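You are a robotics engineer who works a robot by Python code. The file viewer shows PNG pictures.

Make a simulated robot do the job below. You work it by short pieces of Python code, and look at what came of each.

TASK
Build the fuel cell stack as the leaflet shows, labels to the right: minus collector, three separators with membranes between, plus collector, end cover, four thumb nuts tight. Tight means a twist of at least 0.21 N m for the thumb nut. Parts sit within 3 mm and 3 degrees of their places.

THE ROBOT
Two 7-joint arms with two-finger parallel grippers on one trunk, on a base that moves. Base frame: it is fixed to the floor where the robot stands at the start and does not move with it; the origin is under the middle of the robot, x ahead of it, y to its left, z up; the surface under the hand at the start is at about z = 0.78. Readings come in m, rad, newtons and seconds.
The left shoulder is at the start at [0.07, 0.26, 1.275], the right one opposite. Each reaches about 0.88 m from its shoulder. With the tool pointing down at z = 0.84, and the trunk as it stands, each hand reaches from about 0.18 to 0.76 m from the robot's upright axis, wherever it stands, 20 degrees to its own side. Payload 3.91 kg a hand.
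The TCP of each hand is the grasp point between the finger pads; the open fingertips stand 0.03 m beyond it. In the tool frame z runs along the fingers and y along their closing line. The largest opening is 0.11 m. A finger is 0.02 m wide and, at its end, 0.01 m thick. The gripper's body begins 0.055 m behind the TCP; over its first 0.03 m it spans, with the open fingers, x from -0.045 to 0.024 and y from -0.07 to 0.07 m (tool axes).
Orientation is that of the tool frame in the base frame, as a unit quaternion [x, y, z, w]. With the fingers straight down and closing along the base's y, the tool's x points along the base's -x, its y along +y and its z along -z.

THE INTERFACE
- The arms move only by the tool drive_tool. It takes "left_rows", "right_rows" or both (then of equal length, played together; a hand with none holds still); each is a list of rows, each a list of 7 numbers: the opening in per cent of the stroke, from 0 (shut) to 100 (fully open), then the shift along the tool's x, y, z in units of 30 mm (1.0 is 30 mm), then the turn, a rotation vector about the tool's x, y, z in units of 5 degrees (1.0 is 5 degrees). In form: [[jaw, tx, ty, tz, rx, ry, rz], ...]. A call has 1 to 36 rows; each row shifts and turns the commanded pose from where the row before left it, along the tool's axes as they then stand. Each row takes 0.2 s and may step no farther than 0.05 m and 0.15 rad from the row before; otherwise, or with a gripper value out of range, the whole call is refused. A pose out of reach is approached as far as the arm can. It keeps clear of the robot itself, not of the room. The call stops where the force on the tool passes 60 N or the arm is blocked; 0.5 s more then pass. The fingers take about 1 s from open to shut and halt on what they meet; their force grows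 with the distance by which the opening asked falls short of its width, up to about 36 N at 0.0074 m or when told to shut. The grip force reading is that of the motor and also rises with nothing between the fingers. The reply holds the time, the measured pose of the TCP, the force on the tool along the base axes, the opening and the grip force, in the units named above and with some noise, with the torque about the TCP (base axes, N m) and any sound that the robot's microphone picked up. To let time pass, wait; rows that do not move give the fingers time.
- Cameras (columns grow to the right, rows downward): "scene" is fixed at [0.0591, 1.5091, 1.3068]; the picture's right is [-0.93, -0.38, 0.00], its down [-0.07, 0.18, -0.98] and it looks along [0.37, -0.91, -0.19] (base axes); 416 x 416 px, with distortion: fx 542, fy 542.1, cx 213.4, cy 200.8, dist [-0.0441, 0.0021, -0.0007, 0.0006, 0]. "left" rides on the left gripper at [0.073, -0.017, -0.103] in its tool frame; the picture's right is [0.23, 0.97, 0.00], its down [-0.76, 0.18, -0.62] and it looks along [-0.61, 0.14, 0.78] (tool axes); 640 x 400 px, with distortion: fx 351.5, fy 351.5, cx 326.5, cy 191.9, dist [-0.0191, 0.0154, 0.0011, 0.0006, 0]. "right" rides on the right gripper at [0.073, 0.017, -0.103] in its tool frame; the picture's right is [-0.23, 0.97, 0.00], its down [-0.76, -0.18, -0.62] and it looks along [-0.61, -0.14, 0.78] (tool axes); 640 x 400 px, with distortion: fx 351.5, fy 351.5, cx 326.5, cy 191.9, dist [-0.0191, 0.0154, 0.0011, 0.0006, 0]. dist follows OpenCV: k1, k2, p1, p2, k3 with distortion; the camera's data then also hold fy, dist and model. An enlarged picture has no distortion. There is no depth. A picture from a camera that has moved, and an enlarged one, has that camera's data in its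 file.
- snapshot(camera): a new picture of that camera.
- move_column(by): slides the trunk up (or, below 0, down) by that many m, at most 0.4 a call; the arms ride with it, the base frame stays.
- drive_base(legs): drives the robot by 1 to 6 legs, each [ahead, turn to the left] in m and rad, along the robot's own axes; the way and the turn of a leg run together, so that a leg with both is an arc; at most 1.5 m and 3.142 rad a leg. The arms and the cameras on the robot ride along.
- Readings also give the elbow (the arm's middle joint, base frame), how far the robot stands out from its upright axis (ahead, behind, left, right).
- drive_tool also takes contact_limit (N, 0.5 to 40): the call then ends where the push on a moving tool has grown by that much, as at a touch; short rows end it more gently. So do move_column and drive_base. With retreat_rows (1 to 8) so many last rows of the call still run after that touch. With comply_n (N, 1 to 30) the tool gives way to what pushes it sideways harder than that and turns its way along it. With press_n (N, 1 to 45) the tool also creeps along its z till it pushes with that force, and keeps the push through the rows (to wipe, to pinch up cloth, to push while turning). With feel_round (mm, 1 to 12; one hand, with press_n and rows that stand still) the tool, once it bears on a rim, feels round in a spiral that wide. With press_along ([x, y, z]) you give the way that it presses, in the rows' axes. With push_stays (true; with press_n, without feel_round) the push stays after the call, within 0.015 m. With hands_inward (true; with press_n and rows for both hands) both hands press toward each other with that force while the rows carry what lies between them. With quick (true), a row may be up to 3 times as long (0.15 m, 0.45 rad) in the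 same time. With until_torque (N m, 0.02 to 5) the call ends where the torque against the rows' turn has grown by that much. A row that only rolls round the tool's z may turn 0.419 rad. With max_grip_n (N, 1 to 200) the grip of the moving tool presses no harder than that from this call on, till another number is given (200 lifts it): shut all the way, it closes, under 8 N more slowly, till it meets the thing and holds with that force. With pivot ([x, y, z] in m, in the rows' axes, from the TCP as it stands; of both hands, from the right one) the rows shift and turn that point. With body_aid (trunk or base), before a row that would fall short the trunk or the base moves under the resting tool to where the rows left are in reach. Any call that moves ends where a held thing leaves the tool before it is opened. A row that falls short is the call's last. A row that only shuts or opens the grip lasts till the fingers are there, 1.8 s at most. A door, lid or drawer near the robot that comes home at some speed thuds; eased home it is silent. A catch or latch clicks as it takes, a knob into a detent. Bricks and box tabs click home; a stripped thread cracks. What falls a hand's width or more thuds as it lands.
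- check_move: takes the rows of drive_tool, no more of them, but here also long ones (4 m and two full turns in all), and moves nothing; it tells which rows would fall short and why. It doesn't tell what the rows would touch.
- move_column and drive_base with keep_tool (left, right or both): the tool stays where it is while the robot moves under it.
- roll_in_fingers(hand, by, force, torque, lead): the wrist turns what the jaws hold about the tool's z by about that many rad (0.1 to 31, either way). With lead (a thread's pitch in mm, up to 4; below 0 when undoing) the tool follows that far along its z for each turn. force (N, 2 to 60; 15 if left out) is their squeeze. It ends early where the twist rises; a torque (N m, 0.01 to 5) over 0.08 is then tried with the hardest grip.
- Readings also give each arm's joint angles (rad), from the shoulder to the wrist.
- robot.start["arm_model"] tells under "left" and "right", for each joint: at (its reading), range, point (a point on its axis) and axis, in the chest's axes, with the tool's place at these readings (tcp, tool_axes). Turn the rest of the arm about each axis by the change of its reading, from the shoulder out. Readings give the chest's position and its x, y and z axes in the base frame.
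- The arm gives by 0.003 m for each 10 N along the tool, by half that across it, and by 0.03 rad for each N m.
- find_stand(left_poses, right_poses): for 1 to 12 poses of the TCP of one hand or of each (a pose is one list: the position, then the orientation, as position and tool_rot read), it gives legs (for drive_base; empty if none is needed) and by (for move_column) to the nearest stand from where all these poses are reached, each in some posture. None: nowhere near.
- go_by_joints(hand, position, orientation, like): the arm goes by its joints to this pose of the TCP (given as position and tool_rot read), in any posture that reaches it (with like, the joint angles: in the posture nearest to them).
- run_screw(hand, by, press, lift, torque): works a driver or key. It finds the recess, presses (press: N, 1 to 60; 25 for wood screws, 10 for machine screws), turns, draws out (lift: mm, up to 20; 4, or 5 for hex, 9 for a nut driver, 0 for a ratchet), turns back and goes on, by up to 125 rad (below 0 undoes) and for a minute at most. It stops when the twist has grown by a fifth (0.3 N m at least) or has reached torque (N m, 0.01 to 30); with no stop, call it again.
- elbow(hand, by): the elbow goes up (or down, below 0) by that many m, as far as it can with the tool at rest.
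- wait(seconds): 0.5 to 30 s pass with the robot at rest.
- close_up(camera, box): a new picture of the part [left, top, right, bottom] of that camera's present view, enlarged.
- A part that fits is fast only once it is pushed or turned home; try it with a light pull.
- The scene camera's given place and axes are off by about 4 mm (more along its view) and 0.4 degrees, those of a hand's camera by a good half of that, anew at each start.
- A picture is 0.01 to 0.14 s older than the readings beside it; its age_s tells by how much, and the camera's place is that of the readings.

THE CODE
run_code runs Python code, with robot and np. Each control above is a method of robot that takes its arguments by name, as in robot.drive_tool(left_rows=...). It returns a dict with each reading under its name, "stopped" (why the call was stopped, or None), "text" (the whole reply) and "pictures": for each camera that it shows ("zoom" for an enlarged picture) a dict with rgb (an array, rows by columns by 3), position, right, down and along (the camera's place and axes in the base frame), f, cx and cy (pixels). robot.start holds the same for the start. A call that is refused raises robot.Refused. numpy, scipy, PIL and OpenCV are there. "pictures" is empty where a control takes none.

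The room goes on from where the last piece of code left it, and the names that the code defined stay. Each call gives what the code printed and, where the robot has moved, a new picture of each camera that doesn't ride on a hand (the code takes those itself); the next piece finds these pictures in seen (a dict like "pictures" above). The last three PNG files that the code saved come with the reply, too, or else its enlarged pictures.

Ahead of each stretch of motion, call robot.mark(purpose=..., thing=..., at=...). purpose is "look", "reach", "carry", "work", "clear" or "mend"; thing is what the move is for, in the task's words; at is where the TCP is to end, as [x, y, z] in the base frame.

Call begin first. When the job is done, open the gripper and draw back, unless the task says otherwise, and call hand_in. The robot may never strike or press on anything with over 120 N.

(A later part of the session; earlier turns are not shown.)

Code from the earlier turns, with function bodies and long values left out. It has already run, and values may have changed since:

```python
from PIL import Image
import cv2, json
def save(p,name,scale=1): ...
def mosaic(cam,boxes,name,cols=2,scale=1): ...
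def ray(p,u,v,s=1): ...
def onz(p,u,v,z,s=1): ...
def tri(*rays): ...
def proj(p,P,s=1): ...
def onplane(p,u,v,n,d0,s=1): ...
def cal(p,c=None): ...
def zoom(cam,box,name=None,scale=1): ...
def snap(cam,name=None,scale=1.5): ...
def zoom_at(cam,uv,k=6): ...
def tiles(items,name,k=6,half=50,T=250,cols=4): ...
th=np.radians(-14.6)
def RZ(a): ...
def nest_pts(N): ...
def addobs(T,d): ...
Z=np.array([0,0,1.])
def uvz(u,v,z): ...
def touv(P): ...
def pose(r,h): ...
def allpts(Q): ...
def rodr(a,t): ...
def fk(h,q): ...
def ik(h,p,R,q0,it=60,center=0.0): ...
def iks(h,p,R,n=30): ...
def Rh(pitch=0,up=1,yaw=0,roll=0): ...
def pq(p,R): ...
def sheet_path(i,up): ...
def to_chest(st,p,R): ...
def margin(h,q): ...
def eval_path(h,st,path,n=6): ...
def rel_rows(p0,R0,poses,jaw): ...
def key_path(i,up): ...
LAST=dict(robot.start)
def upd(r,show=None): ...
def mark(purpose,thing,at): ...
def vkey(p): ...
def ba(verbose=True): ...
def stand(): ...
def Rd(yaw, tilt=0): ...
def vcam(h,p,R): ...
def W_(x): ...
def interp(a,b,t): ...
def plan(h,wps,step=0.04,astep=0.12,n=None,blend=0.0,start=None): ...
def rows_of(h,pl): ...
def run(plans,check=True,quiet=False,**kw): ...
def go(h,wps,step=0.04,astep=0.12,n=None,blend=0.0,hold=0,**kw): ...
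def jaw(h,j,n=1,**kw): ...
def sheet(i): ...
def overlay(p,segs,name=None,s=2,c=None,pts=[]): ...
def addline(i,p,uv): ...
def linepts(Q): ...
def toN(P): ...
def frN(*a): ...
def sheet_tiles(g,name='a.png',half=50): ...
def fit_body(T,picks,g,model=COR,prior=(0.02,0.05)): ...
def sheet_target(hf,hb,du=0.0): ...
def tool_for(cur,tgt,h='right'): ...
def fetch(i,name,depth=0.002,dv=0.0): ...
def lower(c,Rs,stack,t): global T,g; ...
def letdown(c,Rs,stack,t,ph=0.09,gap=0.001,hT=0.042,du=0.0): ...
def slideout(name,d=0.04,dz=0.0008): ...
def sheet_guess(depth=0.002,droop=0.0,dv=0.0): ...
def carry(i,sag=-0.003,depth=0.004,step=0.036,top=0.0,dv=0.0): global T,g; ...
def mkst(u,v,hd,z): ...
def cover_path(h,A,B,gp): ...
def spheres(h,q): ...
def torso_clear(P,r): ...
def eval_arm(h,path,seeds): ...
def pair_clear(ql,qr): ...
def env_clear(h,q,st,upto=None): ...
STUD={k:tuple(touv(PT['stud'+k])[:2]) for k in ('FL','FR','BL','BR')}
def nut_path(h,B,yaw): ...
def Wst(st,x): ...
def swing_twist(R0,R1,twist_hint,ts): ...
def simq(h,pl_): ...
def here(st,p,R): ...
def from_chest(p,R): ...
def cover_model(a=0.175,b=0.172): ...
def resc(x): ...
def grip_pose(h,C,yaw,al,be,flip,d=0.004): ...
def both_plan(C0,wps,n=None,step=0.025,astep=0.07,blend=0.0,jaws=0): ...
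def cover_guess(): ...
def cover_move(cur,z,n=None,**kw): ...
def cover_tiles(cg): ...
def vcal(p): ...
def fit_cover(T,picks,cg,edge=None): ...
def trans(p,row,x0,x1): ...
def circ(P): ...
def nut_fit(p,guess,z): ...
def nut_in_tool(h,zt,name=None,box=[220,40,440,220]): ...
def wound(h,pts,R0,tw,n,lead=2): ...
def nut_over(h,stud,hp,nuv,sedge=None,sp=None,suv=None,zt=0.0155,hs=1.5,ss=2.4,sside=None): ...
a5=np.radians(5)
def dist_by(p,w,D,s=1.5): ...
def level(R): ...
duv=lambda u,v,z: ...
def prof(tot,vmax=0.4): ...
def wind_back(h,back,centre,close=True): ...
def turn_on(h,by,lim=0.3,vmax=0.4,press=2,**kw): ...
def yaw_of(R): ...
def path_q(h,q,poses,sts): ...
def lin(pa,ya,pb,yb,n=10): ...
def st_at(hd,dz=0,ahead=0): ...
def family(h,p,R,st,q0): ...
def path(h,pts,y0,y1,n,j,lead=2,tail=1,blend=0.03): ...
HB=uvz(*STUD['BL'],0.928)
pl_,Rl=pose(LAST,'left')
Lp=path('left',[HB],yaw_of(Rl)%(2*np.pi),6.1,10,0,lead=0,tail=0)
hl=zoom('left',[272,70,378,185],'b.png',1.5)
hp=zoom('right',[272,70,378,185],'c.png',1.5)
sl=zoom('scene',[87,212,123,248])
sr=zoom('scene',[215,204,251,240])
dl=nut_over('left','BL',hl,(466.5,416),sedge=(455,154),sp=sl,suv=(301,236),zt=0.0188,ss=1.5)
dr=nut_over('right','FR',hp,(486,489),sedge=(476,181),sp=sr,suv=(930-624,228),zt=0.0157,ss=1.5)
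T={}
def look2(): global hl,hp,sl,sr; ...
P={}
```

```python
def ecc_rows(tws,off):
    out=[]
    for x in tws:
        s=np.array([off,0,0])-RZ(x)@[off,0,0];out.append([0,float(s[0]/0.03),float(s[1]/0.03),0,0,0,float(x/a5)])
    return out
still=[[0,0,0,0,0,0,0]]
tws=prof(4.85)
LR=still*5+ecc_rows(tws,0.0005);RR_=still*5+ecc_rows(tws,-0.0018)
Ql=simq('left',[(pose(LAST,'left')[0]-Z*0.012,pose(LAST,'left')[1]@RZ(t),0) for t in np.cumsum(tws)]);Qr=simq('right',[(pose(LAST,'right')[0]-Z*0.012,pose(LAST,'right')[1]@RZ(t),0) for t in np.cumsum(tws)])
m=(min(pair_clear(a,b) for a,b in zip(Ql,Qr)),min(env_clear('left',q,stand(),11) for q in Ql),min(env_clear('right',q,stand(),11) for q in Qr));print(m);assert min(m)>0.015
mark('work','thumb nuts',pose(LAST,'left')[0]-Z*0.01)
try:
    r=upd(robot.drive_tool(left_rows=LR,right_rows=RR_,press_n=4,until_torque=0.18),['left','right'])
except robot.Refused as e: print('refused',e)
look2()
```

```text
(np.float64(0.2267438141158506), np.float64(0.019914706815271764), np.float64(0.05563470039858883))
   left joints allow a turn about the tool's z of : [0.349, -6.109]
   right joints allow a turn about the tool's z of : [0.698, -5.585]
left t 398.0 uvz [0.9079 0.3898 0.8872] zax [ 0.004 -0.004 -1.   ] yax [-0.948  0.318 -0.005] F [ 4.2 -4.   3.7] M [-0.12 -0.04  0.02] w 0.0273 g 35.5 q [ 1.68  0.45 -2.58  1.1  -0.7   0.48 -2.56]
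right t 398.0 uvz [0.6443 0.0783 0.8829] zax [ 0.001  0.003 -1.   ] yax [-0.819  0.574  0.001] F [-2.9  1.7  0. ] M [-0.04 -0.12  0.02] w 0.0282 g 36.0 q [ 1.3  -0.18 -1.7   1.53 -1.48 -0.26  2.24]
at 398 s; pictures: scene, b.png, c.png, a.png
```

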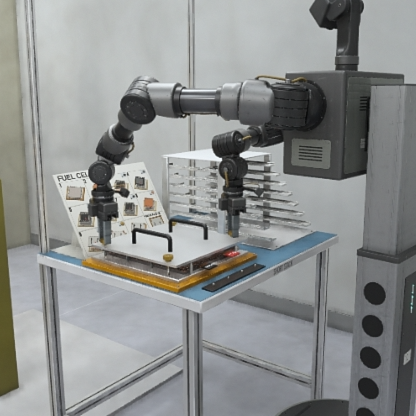

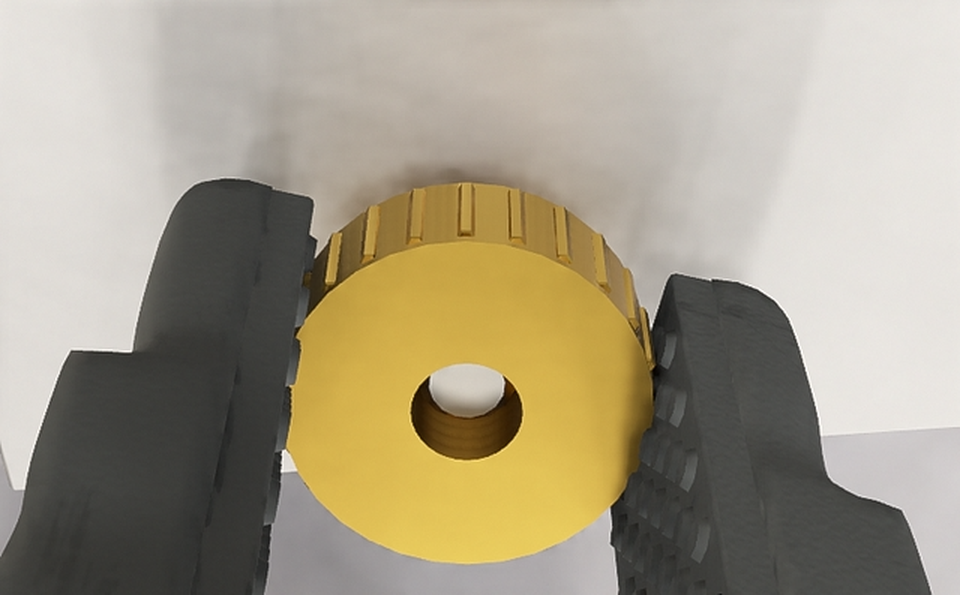

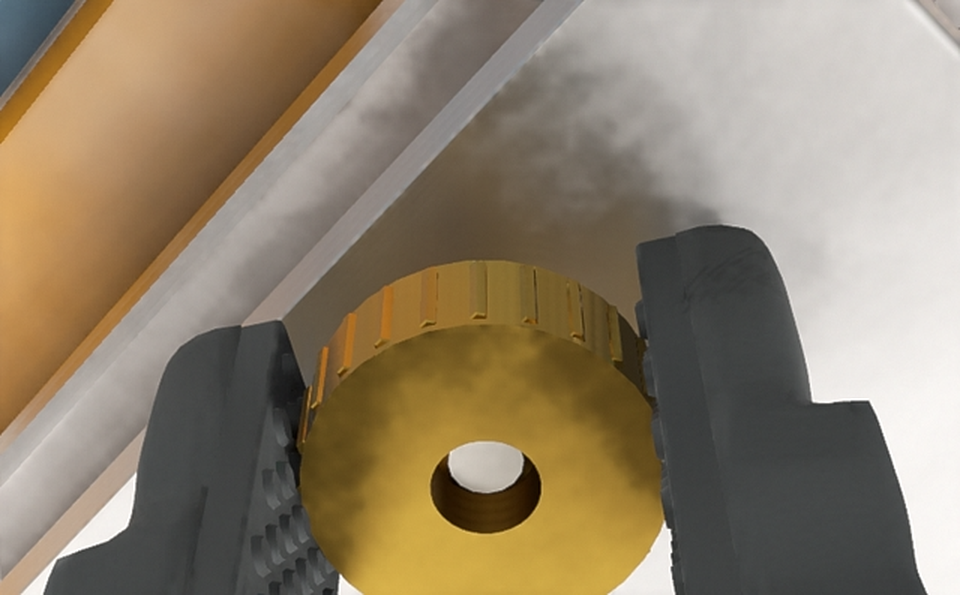

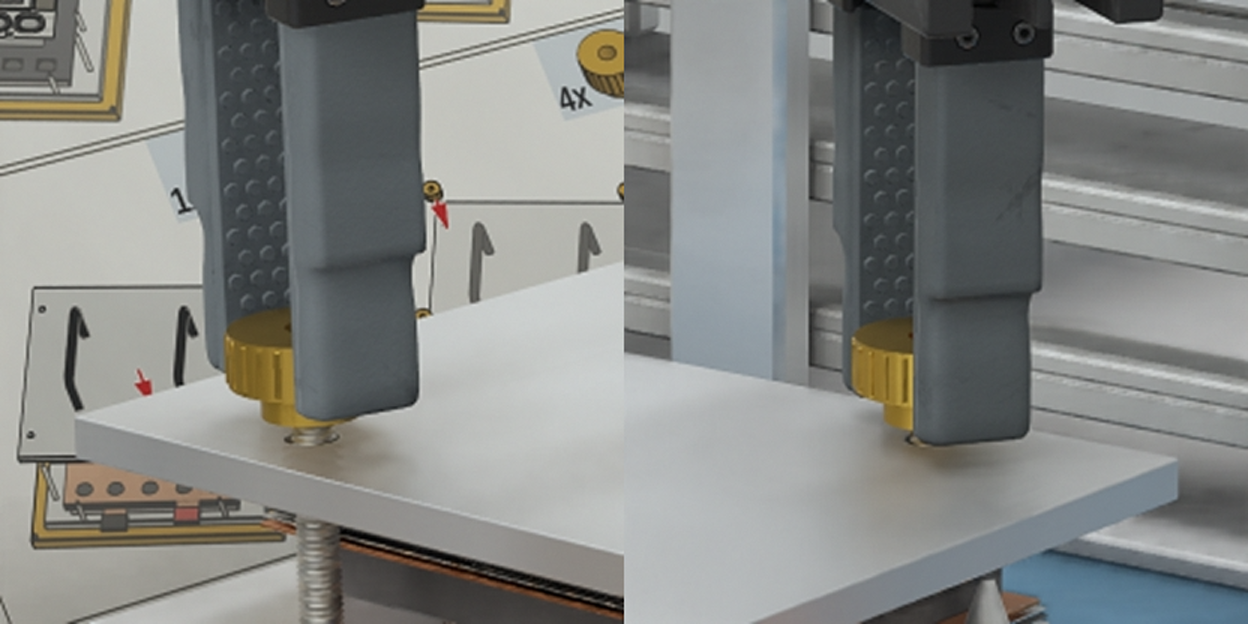

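```python
CEN={'left':uvz(0.9066,0.3893,0.8862),'right':uvz(0.6462,0.0792,0.8856)};DONE={'left':0.,'right':0.};LEAD=0.00125/2/np.pi
def back2(hs,back,grip=21):
    P={}
    for h in hs:
        p,R=pose(LAST,h);R0=level(R);c=CEN[h]-Z*DONE[h]*LEAD;tw=-0.1+np.cumsum(prof(-(back-0.1)))
        P[h]=[(p,R,36),(c,R0@RZ(-0.1),36)]+[(c,R0@RZ(t),36) for t in tw];P[h]+=[(c,P[h][-1][1],0)]
    return run(P,max_grip_n=grip)
def fwd2(hs,tws,**kw):
    rows=[[0,0,0,float(x*LEAD/0.03),0,0,float(x/a5)] for x in tws]
    r=upd(robot.drive_tool(**{h+'_rows':rows for h in hs},**kw),list(hs))
    if not r['stopped']:
        for h in hs: DONE[h]+=sum(tws)
    return r
B=('left','right')
mark('work','thumb nuts',CEN['left']-Z*0.004)
r=back2(B,5.1)
r=fwd2(B,prof(5.15),until_torque=0.25)
look2()
```

```text
left joints allow a turn about the tool's z of : [5.411, -1.047]
   right joints allow a turn about the tool's z of : [5.76, -0.349]
left t 403.8 uvz [0.9033 0.3886 0.882 ] zax [-0.01  -0.004 -1.   ] yax [-0.064  0.998 -0.003] F [ 0.3 -4.5 -0.1] M [-0.02 -0.01  0.04] w 0.0276 g 19.7 q [ 1.42  0.55 -1.78  0.86 -1.27  0.09  2.06]
right t 403.8 uvz [0.6475 0.0787 0.8848] zax [-0.002 -0.    -1.   ] yax [ 0.224  0.975 -0.   ] F [-0.9  0.9  0.2] M [ 0.   -0.01  0.02] w 0.0276 g 19.2 q [ 1.61 -0.28 -2.11  1.61 -1.02  0.02 -2.69]
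   left joints allow a turn about the tool's z of : [0.349, -6.283]
   right joints allow a turn about the tool's z of : [0.698, -5.585]
left t 407.1 uvz [0.9065 0.3875 0.8812] zax [-0.    -0.006 -1.   ] yax [-0.929  0.369 -0.002] F [ 7.9 -6.9 -0.5] M [-0.14 -0.19 -0.01] w 0.0276 g 18.7 q [ 1.6   0.51 -2.31  1.03 -0.92  0.37 -2.79]
right t 407.1 uvz [0.6474 0.0805 0.8832] zax [-0.004  0.007 -1.   ] yax [-0.785  0.62   0.008] F [-2.4  7.2 -0.2] M [0.12 0.02 0.01] w 0.0276 g 19.2 q [ 1.46 -0.22 -1.9   1.57 -1.25 -0.11  2.37]
at 407 s; pictures: scene, b.png, c.png, a.png
```

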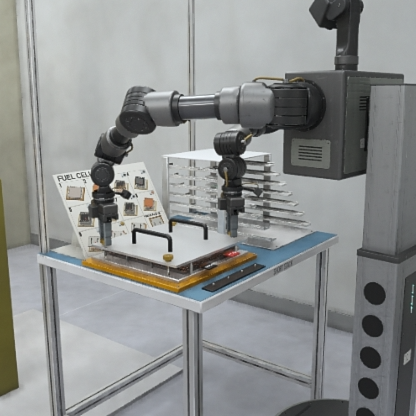

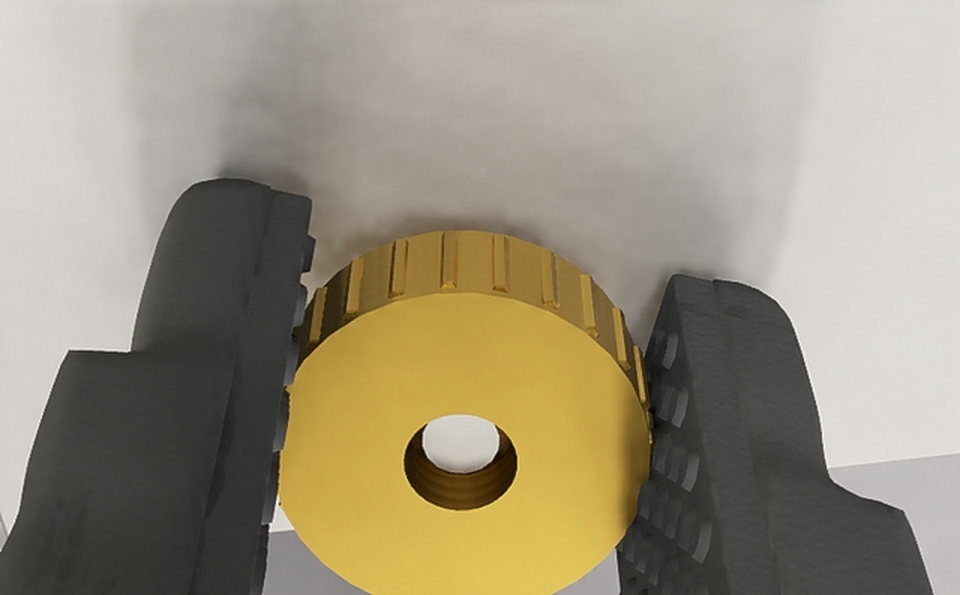

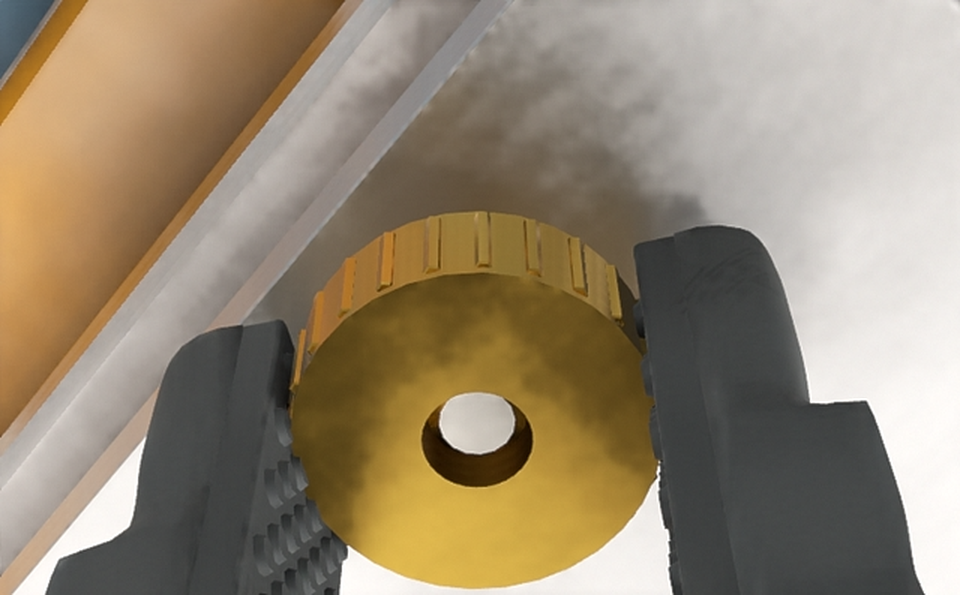

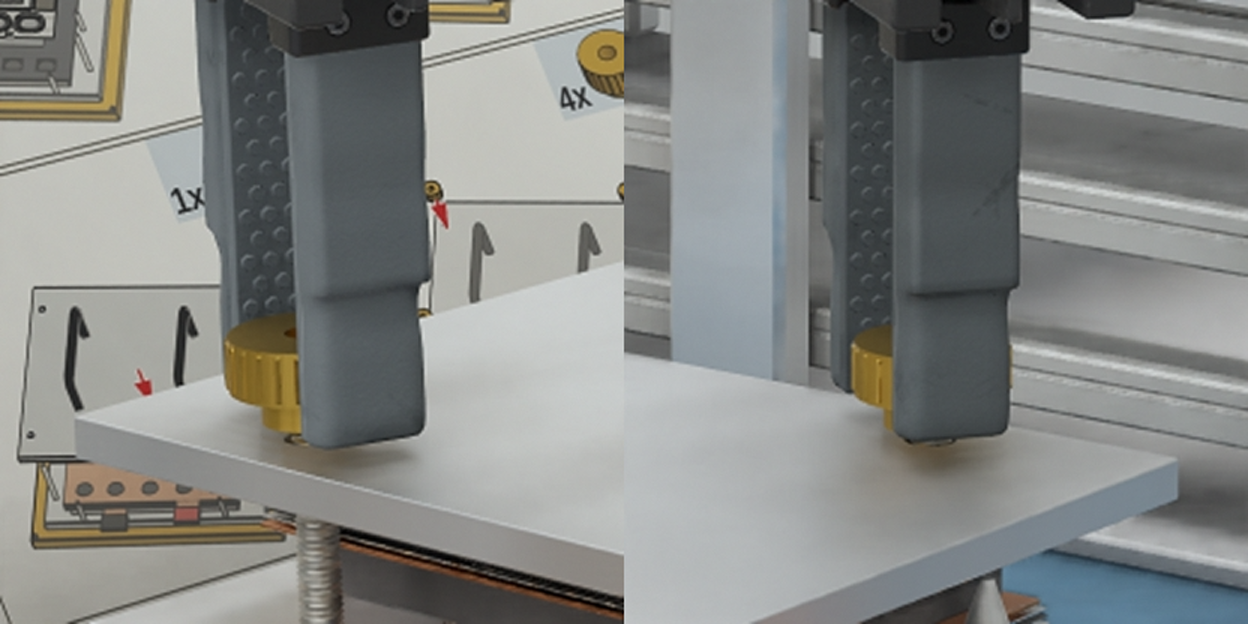

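```python
def back2(hs,back,grip=21):
    P={}
    for h in hs:
        p,R=pose(LAST,h);R0=level(R);c=CEN[h]-Z*DONE[h]*LEAD+np.array(LAST[h+'_contact_force'])*0.00018;tw=-0.1+np.cumsum(prof(-(back-0.1)))
        P[h]=[(p,R,36),(c,R0@RZ(-0.1),36)]+[(c,R0@RZ(t),36) for t in tw];P[h]+=[(c,P[h][-1][1],0)]
    return run(P,max_grip_n=grip)
for k in range(2):
    r=back2(B,5.1)
    if r['stopped']: break
    r=fwd2(B,prof(5.1),until_torque=0.25)
    if r['stopped']: break
print(DONE)
look2()
```

```text
left joints allow a turn about the tool's z of : [5.411, -1.047]
   right joints allow a turn about the tool's z of : [5.76, -0.524]
left t 413.3 uvz [0.9037 0.3886 0.8845] zax [-0.01   0.001 -1.   ] yax [-0.012  1.     0.001] F [-1.  -4.7  0.5] M [ 0.   -0.01  0.  ] w 0.0279 g 19.2 q [ 1.41  0.55 -1.76  0.85 -1.28  0.08  2.  ]
right t 413.3 uvz [0.6468 0.08   0.8864] zax [ 0.004 -0.006 -1.   ] yax [ 0.27   0.963 -0.005] F [ 3.1  4.2 -0.1] M [-0.04 -0.04 -0.01] w 0.0281 g 20.0 q [ 1.58 -0.27 -2.08  1.62 -1.07 -0.01 -2.65]
   left joints allow a turn about the tool's z of : [0.349, -6.283]
   right joints allow a turn about the tool's z of : [0.698, -5.585]
left t 416.7 uvz [0.9062 0.3886 0.8834] zax [-0.003 -0.003 -1.   ] yax [-0.928  0.373  0.002] F [ 2.6 -6.   0.1] M [-0.2  -0.05  0.03] w 0.0277 g 21.5 q [ 1.59  0.5  -2.3   1.01 -0.94  0.38 -2.81]
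right t 416.7 uvz [0.6456 0.0799 0.8847] zax [-0.011 -0.002 -1.   ] yax [-0.785  0.62   0.007] F [-3.5  2.3  2.6] M [0.12 0.13 0.04] w 0.028 g 19.8 q [ 1.44 -0.21 -1.88  1.57 -1.29 -0.11  2.36]
   left joints allow a turn about the tool's z of : [5.411, -1.222]
   right joints allow a turn about the tool's z of : [5.76, -0.524]
left t 422.5 uvz [0.9052 0.39   0.8832] zax [-0.005  0.009 -1.   ] yax [-0.01   1.     0.009] F [ 0.8 -3.2  0.1] M [0.08 0.   0.  ] w 0.0282 g 21.3 q [ 1.41  0.55 -1.75  0.85 -1.29  0.06  1.99]
right t 422.5 uvz [0.6461 0.0782 0.8814] zax [ 0.014 -0.008 -1.   ] yax [ 0.278  0.961 -0.004] F [-0.7  3.3  1.2] M [ 0.   -0.01 -0.01] w 0.028 g 19.4 q [ 1.61 -0.29 -2.12  1.62 -1.02 -0.   -2.62]
   left joints allow a turn about the tool's z of : [0.349, -6.283]
   right joints allow a turn about the tool's z of : [0.698, -5.585]
left t 426.0 uvz [0.9061 0.3891 0.8836] zax [-0.001 -0.001 -1.   ] yax [-0.931  0.365  0.001] F [ 1.  -5.8  0.6] M [-0.11 -0.13  0.04] w 0.0281 g 21.2 q [ 1.6   0.5  -2.33  1.02 -0.92  0.39 -2.78]
right t 426.0 uvz [0.646  0.08   0.8817] zax [ 0.01  -0.001 -1.   ] yax [-0.782  0.623 -0.008] F [-2.2  6.7 -0.7] M [0.07 0.1  0.03] w 0.028 g 19.2 q [ 1.46 -0.22 -1.92  1.58 -1.24 -0.12  2.39]
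{'left': np.float64(15.35), 'right': np.float64(15.35)}
at 426 s; pictures: scene, b.png, c.png, a.png
```

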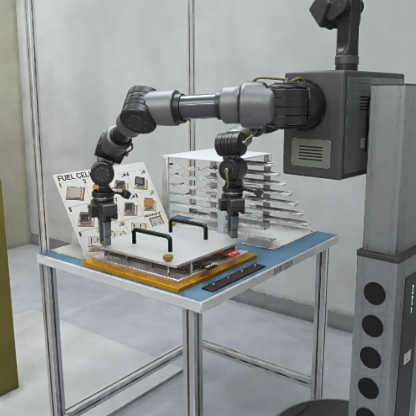

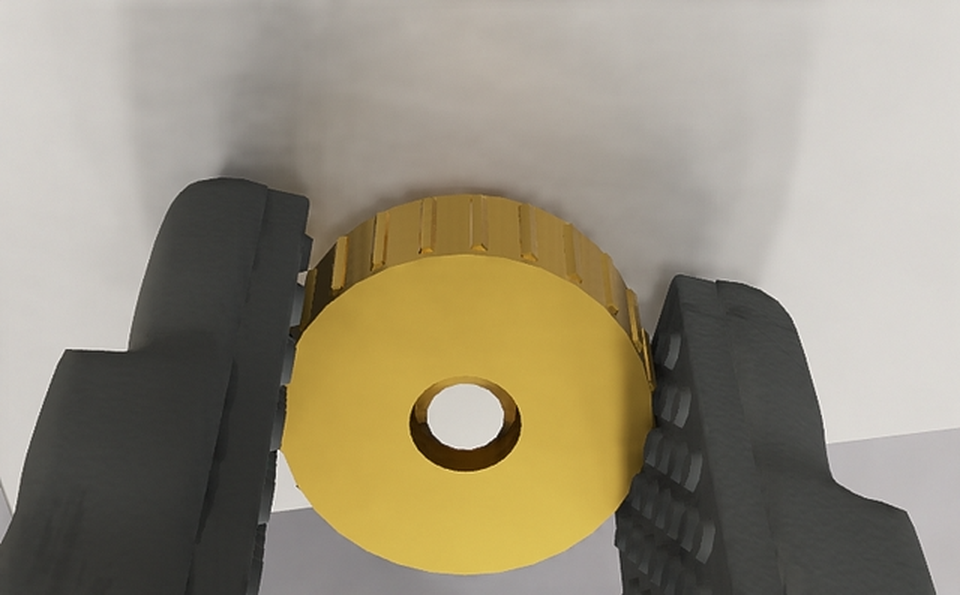

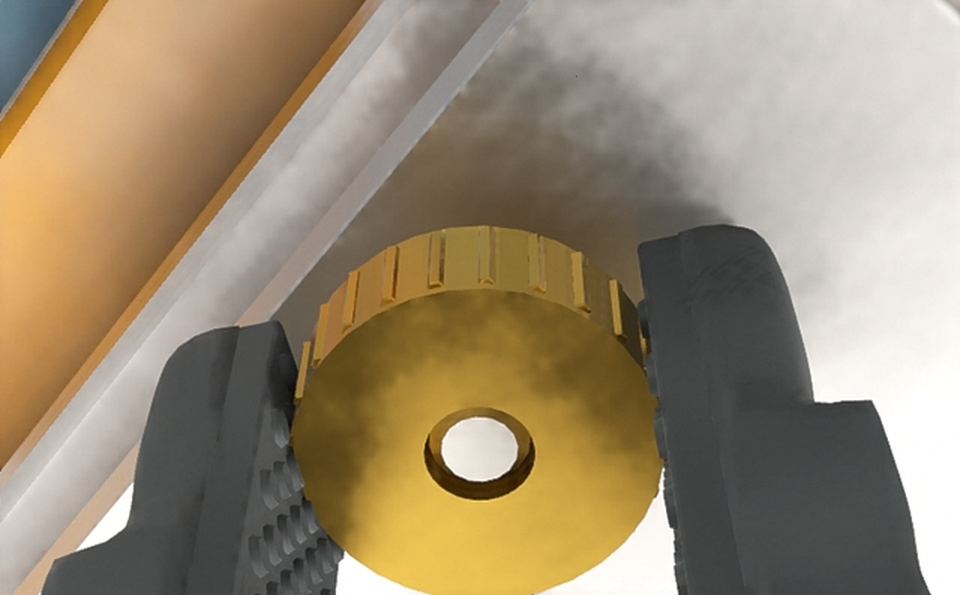

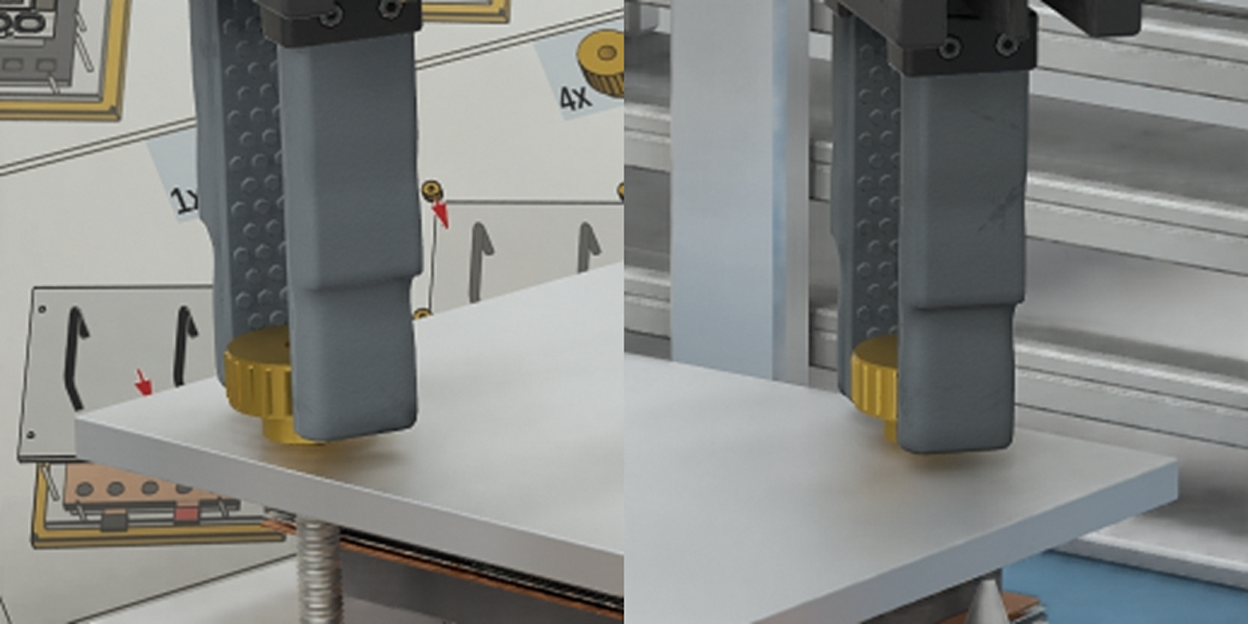

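```python
r=back2(B,5.2)
y0={h:yaw_of(pose(LAST,h)[1]) for h in B}
r=fwd2(B,[0.14,0.3,0.4,0.4,0.4,0.4,0.35,0.3,0.25,0.2]+[0.15]*13,until_torque=0.2)
print({h:round((y0[h]-yaw_of(pose(LAST,h)[1]))%(2*np.pi),2) for h in B})
look2()
```

```text
left joints allow a turn about the tool's z of : [5.585, -1.047]
   right joints allow a turn about the tool's z of : [5.76, -0.349]
left t 431.3 uvz [0.9063 0.3895 0.884 ] zax [-0.006  0.011 -1.   ] yax [-0.112  0.994  0.012] F [ 0.7 -2.   0.6] M [0.04 0.   0.  ] w 0.0281 g 20.0 q [ 1.4   0.54 -1.75  0.83 -1.29  0.06  2.09]
right t 431.3 uvz [0.6458 0.0777 0.8808] zax [ 0.004 -0.004 -1.   ] yax [ 0.176  0.984 -0.003] F [0.5 2.4 0.6] M [0.03 0.01 0.  ] w 0.028 g 19.8 q [ 1.6  -0.28 -2.11  1.61 -1.03  0.   -2.73]
STOPPED: stopped in row 13 (right hand): the torque grew by the amount asked; the commanded pose is now the measured one
   left joints allow a turn about the tool's z of : [1.92, -4.538]
   right joints allow a turn about the tool's z of : [2.269, -3.84]
   stopped in row 13 (right hand) : the torque grew by the amount asked; the commanded pose is now the measured one
left t 434.7 uvz [0.9065 0.3896 0.8832] zax [ 0.004  0.008 -1.   ] yax [-0.256 -0.967 -0.009] F [ 1.2 -1.4  0. ] M [-0.14 -0.02 -0.06] w 0.028 g 19.0 q [ 1.57  0.51 -2.24  0.99 -0.99  0.34 -1.16]
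right t 434.7 uvz [0.6465 0.0792 0.8814] zax [ 0.001 -0.004 -1.   ] yax [-0.518 -0.855  0.003] F [-0.4 -0.7 -0.4] M [-0.05  0.11 -0.11] w 0.0277 g 21.1 q [ 1.46 -0.22 -1.91  1.57 -1.26 -0.11  0.68]
{'left': np.float64(3.51), 'right': np.float64(3.51)}
at 435 s; pictures: scene, b.png, c.png, a.png
```

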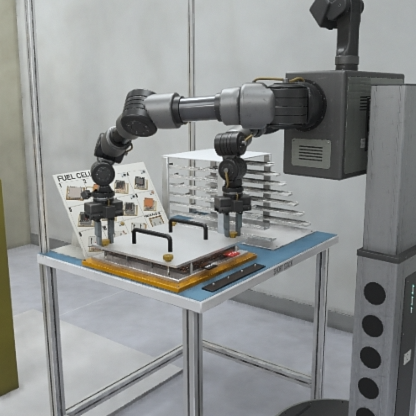

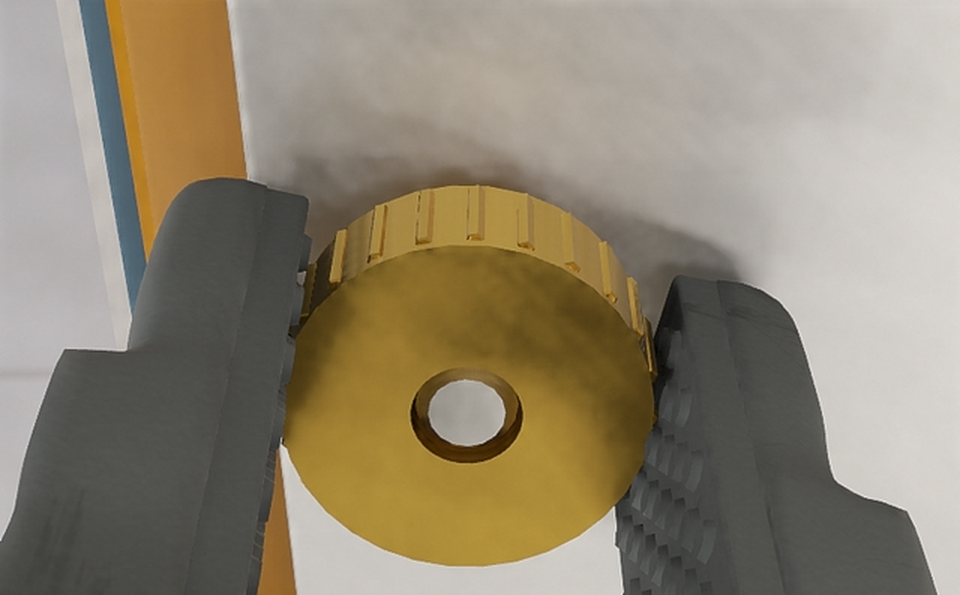

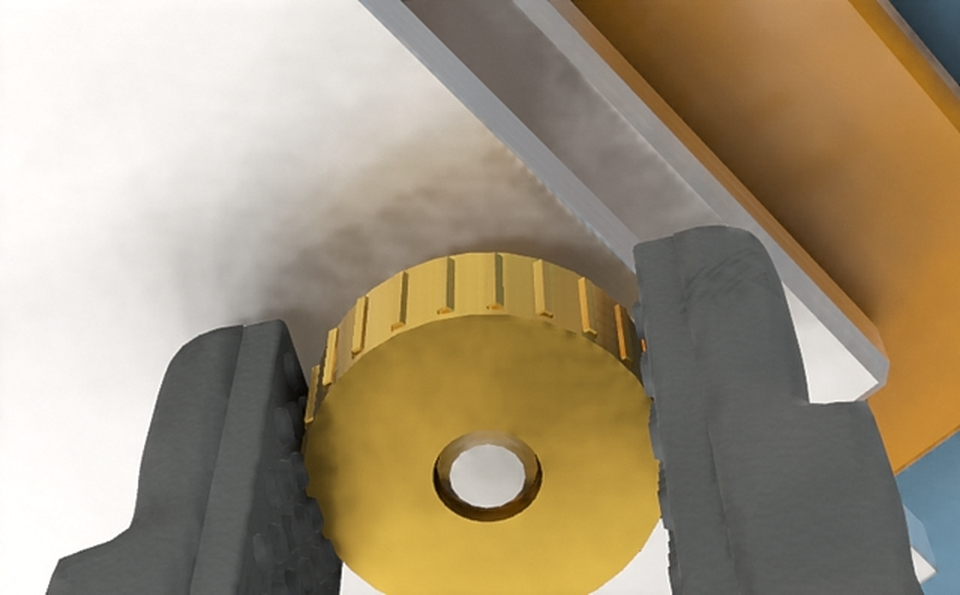

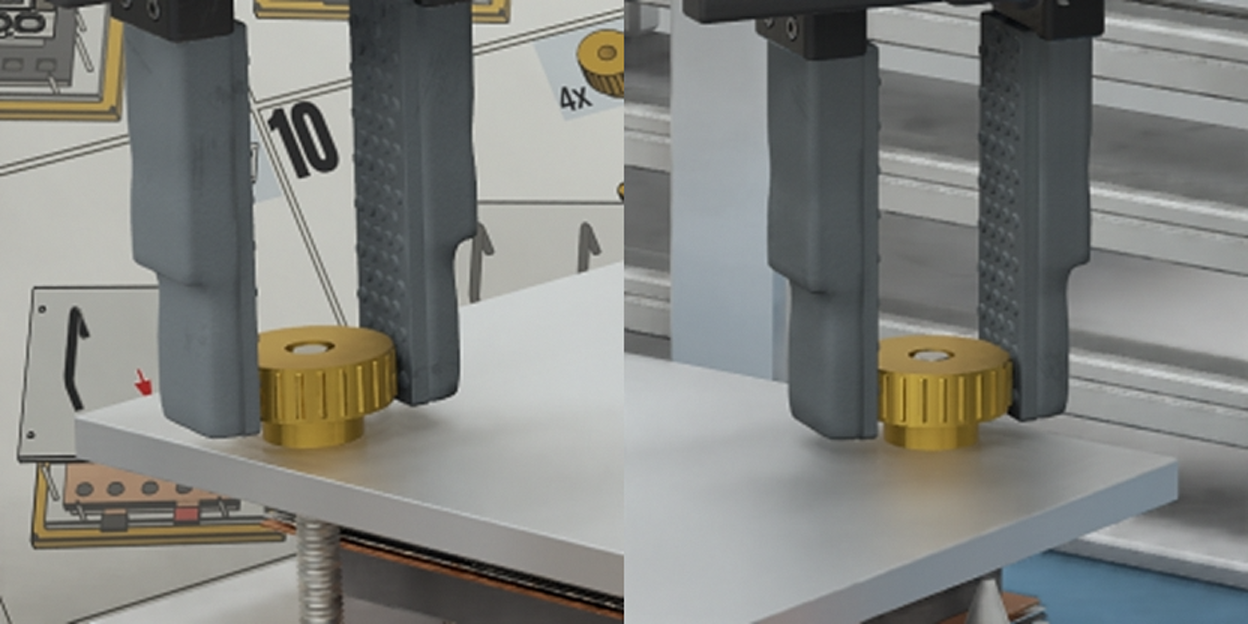

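```python
rows=still*2+[[0,0,0,0,0,0,0.035/a5]]*5
r=upd(robot.drive_tool(left_rows=rows,right_rows=rows,max_grip_n=31),['left','right'])
h0,p0_=hl,hp
hl=zoom('left',[272,70,378,185]);hp=zoom('right',[272,70,378,185])
Image.fromarray(np.vstack([np.hstack([h0['rgb'],p0_['rgb']]),np.hstack([hl['rgb'],hp['rgb']])])).save('a.png')
```

```text
left joints allow a turn about the tool's z of : [1.745, -4.712]
   right joints allow a turn about the tool's z of : [2.094, -4.014]
left t 436.9 uvz [0.9065 0.3896 0.8832] zax [ 0.005  0.012 -1.   ] yax [-0.413 -0.911 -0.013] F [-1.  -0.6 -0.2] M [-0.01 -0.01 -0.04] w 0.0279 g 28.1 q [ 1.56  0.52 -2.21  0.99 -1.01  0.32 -1.34]
right t 436.9 uvz [0.6464 0.0791 0.8814] zax [-0.001 -0.006 -1.   ] yax [-0.651 -0.759  0.005] F [-0.8 -1.9  0.5] M [ 0.09 -0.14  0.17] w 0.0273 g 27.8 q [ 1.46 -0.22 -1.92  1.57 -1.25 -0.11  0.84]
at 437 s; pictures: scene, a.png
```

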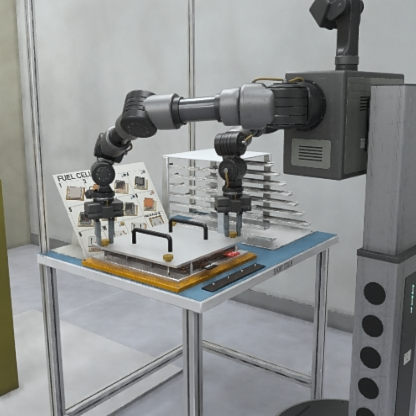

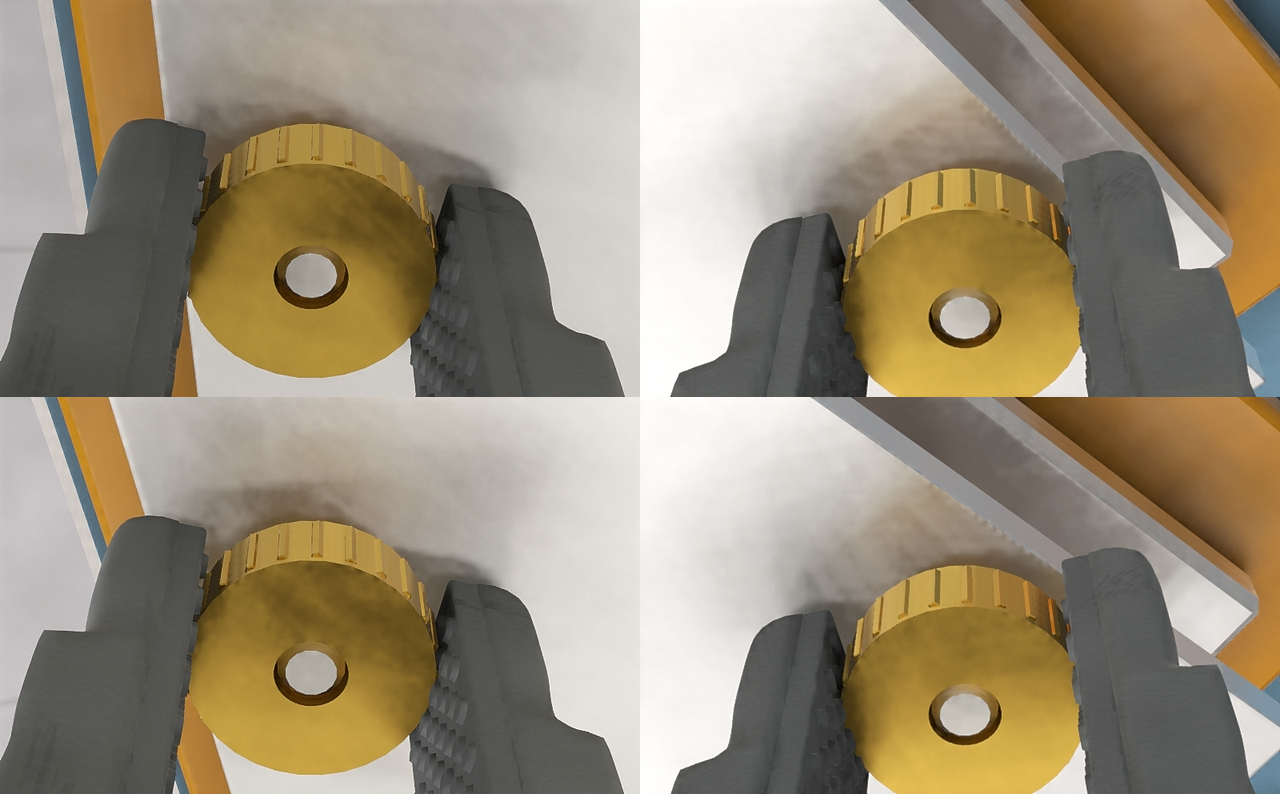

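```python
y0={h:yaw_of(pose(LAST,h)[1]) for h in B}
r=upd(robot.drive_tool(left_rows=[[0,0,0,0,0,0,0.06/a5]]*20,until_torque=0.22),['left'])
for k in range(4):
    need={h:0.38-LAST[h+'_moment'][2] for h in B if LAST[h+'_moment'][2]<0.31}
    if not need: break
    r=upd(robot.drive_tool(**{h+'_rows':[[0,0,0,0,0,0,float(np.clip(d/1.7,0.05,0.2))/5/a5]]*5 for h,d in need.items()}),list(B))
    print({h:round((y0[h]-yaw_of(pose(LAST,h)[1]))%(2*np.pi),2) for h in B})
    break
h0,p0_=hl,hp
hl=zoom('left',[272,70,378,185]);hp=zoom('right',[272,70,378,185])
Image.fromarray(np.vstack([np.hstack([h0['rgb'],p0_['rgb']]),np.hstack([hl['rgb'],hp['rgb']])])).save('a.png')
```

```text
left joints allow a turn about the tool's z of : [0.698, -5.934]
left t 441.5 uvz [0.9065 0.389  0.8832] zax [ 0.004  0.007 -1.   ] yax [-0.998  0.063 -0.003] F [ 0.4 -0.3 -0.1] M [-0.02  0.06  0.03] w 0.0279 g 28.3 q [ 1.57  0.5  -2.26  1.   -0.96  0.34 -2.51]
   left joints allow a turn about the tool's z of : [0.349, -6.109]
   right joints allow a turn about the tool's z of : [1.92, -4.189]
left t 443.0 uvz [0.9066 0.3889 0.8832] zax [ 0.001  0.01  -1.   ] yax [-0.966  0.257  0.001] F [-1.9 -0.3  0.2] M [0.04 0.   0.03] w 0.0279 g 28.1 q [ 1.59  0.5  -2.32  1.01 -0.93  0.37 -2.68]
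right t 443.0 uvz [0.6462 0.0791 0.8814] zax [-0.001 -0.01  -1.   ] yax [-0.759 -0.651  0.007] F [-0.6 -2.3  0.7] M [ 0.07 -0.22  0.36] w 0.0272 g 28.5 q [ 1.44 -0.22 -1.9   1.56 -1.28 -0.12  0.98]
{'left': np.float64(1.4), 'right': np.float64(0.15)}
at 443 s; pictures: scene, a.png
```

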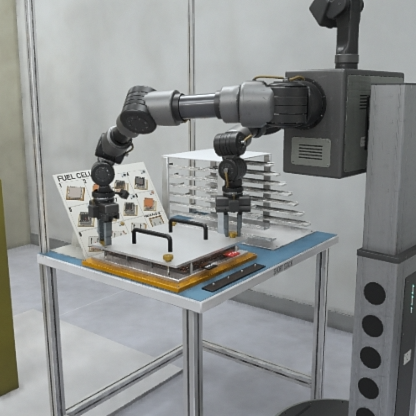

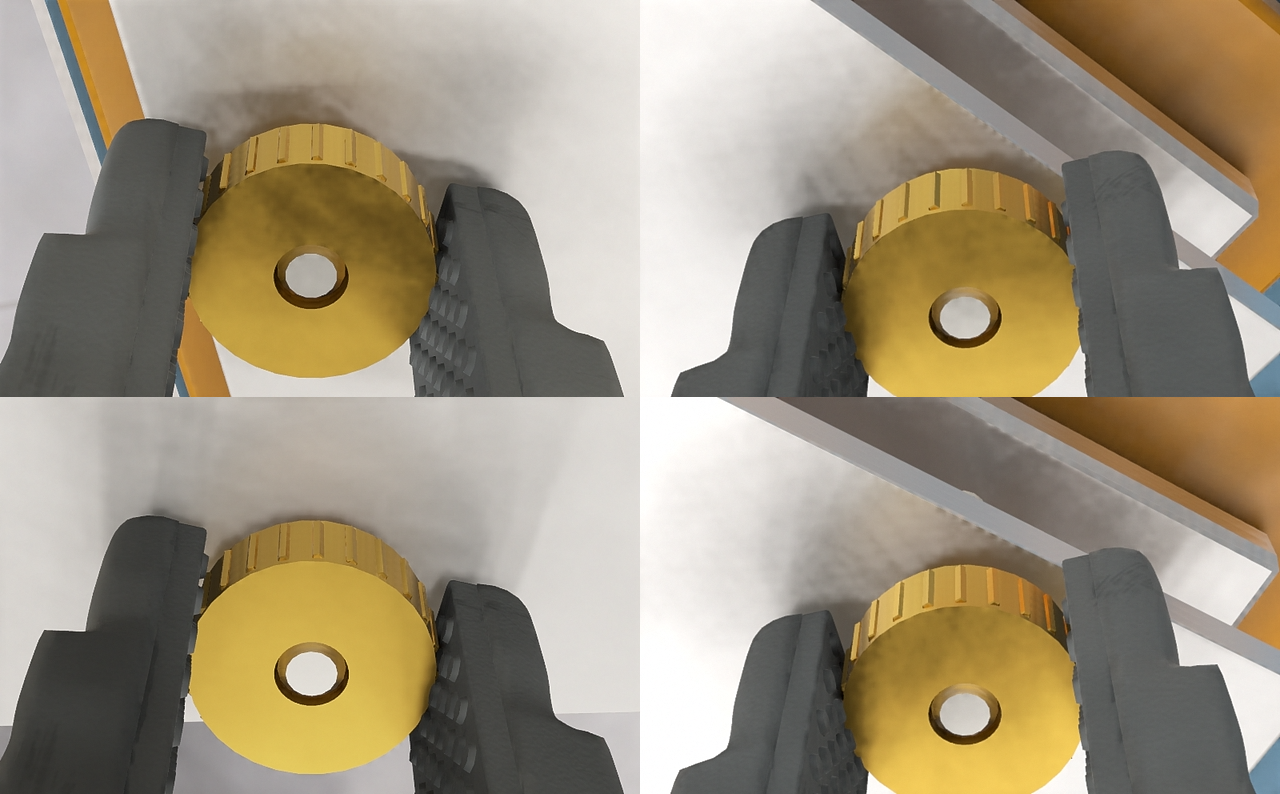

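```python
p,R=pose(LAST,'left');R0=level(R);c=uvz(0.9066,0.3893,0.882);tw=-0.1+np.cumsum(prof(-2.9))
L=[(p,R,36),(c,R0@RZ(-0.1),36)]+[(c,R0@RZ(t),36) for t in tw];L+=[(c,L[-1][1],0)]
pr_,Rr=pose(LAST,'right');ER=uvz(0.59,0.02,0.99)
Rp=[(pr_,Rr,45)]+[(x[0],x[1],60) for x in plan('right',[(pr_+Z*0.06,Rr),(ER,Rr)],n=len(L)-2,blend=0.025)];Rp+=Rp[-1:]
print(min(env_clear('right',q,stand(),11) for q in simq('right',Rp)))
mark('work','thumb nut',c)
r=run({'left':L,'right':Rp},max_grip_n=31)
y0=yaw_of(pose(LAST,'left')[1])
r=fwd2(['left'],[0.06]+[0.11]*26,until_torque=0.22)
print((y0-yaw_of(pose(LAST,'left')[1]))%(2*np.pi))
hl=zoom('left',[272,70,378,185],'b.png',1.5);sl=zoom('scene',[87,220,123,256]);sr=zoom('scene',[215,212,251,248])
Image.fromarray(cv2.resize(np.hstack([sl['rgb'],sr['rgb']]),None,fx=1.5,fy=1.5,interpolation=cv2.INTER_CUBIC)).save('a.png')
```

```text
0.05863048827306747
   left joints allow a turn about the tool's z of : [3.491, -3.142]
   right joints allow a turn about the tool's z of : [1.571, -4.363]
left t 447.3 uvz [0.9074 0.3904 0.8808] zax [-0.002 -0.001 -1.   ] yax [ 0.921 -0.39  -0.001] F [-0.6 -0.6 -0.7] M [ 0.01 -0.02 -0.06] w 0.0279 g 28.4 q [ 1.4   0.55 -1.74  0.83 -1.28  0.06 -0.  ]
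right t 447.3 uvz [0.5883 0.0212 0.9904] zax [ 0.    -0.006 -1.   ] yax [-0.772 -0.636  0.004] F [-0.7 -0.8  0.2] M [0.   0.02 0.02] w 0.0668 g 0.1 q [ 1.77 -0.1  -1.87  2.1  -1.21  0.02  1.4 ]
STOPPED: stopped in row 7 (left hand): the torque grew by the amount asked; the commanded pose is now the measured one
   left joints allow a turn about the tool's z of : [2.967, -3.665]
   stopped in row 7 (left hand) : the torque grew by the amount asked; the commanded pose is now the measured one
left t 449.9 uvz [0.9076 0.3901 0.8808] zax [-0.001  0.002 -1.   ] yax [ 0.605 -0.797 -0.002] F [1.  1.4 1. ] M [ 0.01  0.05 -0.13] w 0.0274 g 26.3 q [ 1.44  0.54 -1.85  0.87 -1.23  0.13 -0.47]
0.5212695792635125
at 450 s; pictures: scene, b.png, a.png
```

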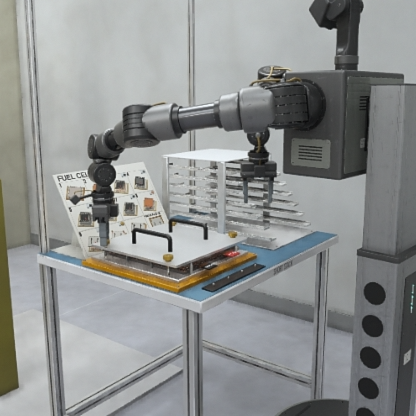

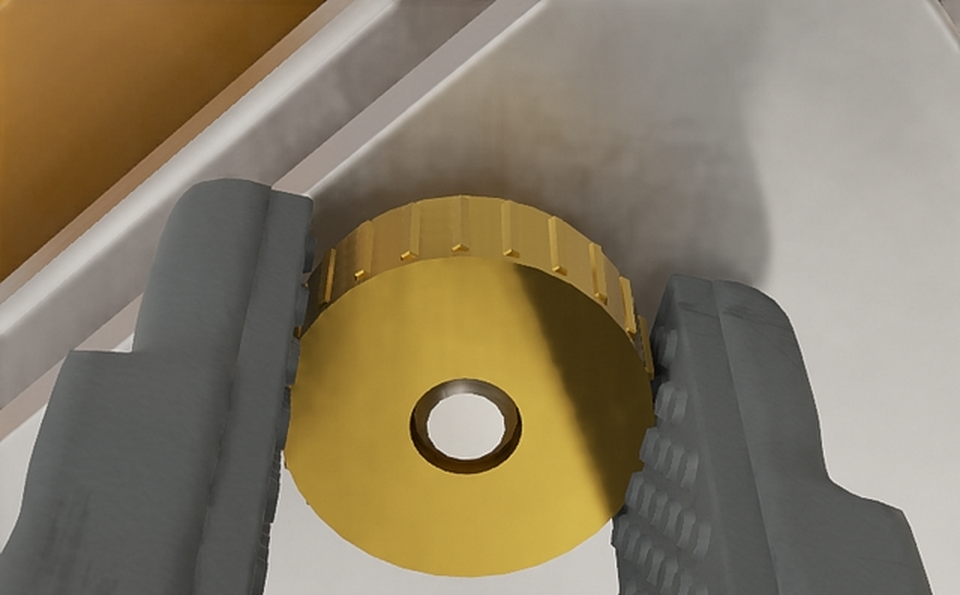

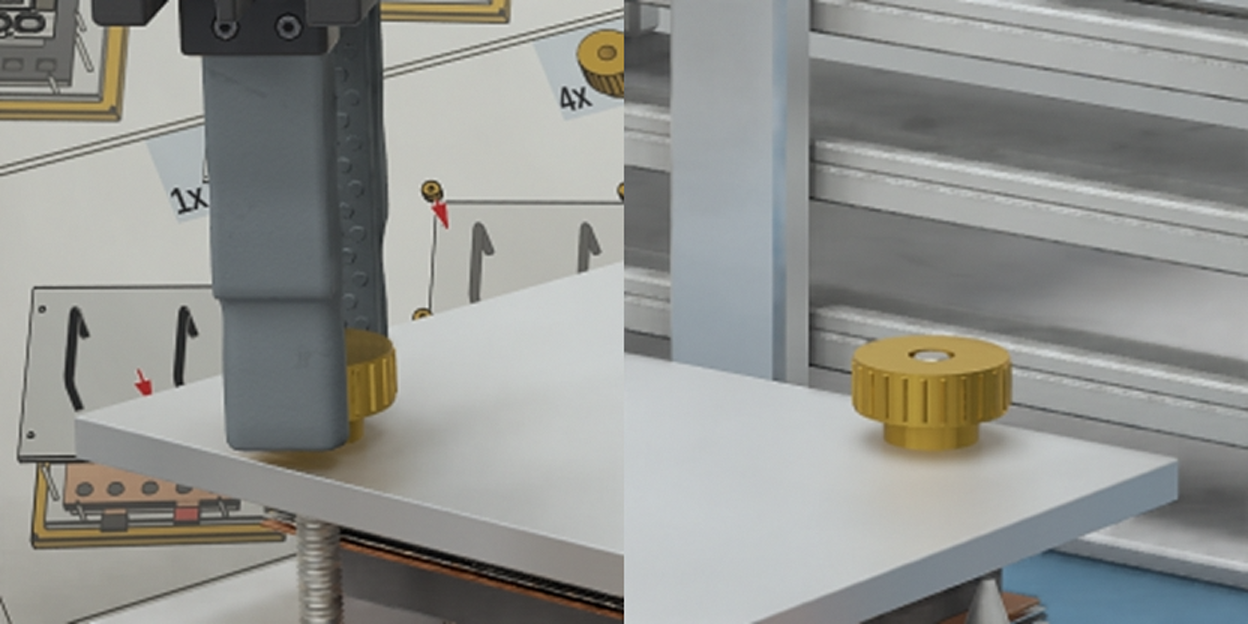

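```python
r=upd(robot.drive_tool(left_rows=[[0,0,0,0,0,0,0.04/a5]]*7),['left'])
print(r['text'])
hl=zoom('left',[272,70,378,185],'b.png',1.5)
```

```text
left joints allow a turn about the tool's z of : [2.618, -4.014]
left t 451.5 uvz [0.9076 0.3901 0.8808] zax [-0.001 -0.004 -1.   ] yax [ 0.377 -0.926  0.004] F [ 1.4 -1.6  0.1] M [0.06 0.02 0.45] w 0.0274 g 25.7 q [ 1.46  0.54 -1.91  0.88 -1.19  0.18 -0.7 ]
time: 451.5
left_position: [0.9766, 0.1487, 0.8808]
left_tool_rot: [0.998, 0.066, -0.001, 0.002]
left_contact_force: [1.0, -1.9, 0.1]
left_moment: [0.06, 0.0, 0.45]
left_width: 0.0274
left_grasp_force: 25.7
left_joint angles: [1.456, 0.541, -1.911, 0.883, -1.194, 0.175, -0.703]
left_elbow: [0.7771, 0.251, 1.2282]
right_position: [0.5751, -0.1281, 0.9903]
right_tool_rot: [0.843, -0.538, 0.001, 0.003]
right_contact_force: [0.4, 0.0, 0.7]
right_moment: [-0.01, -0.02, -0.01]
right_width: 0.0668
right_grasp_force: 0.1
right_joint angles: [1.768, -0.105, -1.866, 2.098, -1.208, 0.017, 1.396]
right_elbow: [0.5959, -0.3415, 1.3401]
left joints allow a turn about the tool's z of: [2.618, -4.014]
trunk travel left (down, up): [-0.786, 0.154]
robot x, y, heading: [0.2518, -0.0166, -0.344]
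stands out: [0.711, 0.284, 0.504, 0.323]
chest position: [0.2512, -0.0173, 1.2754]
chest axes: [[0.9414, -0.3373, -0.0006], [0.3373, 0.9414, -0.0001], [0.0006, -0.0002, 1.0]]
at 452 s; pictures: scene, b.png
```

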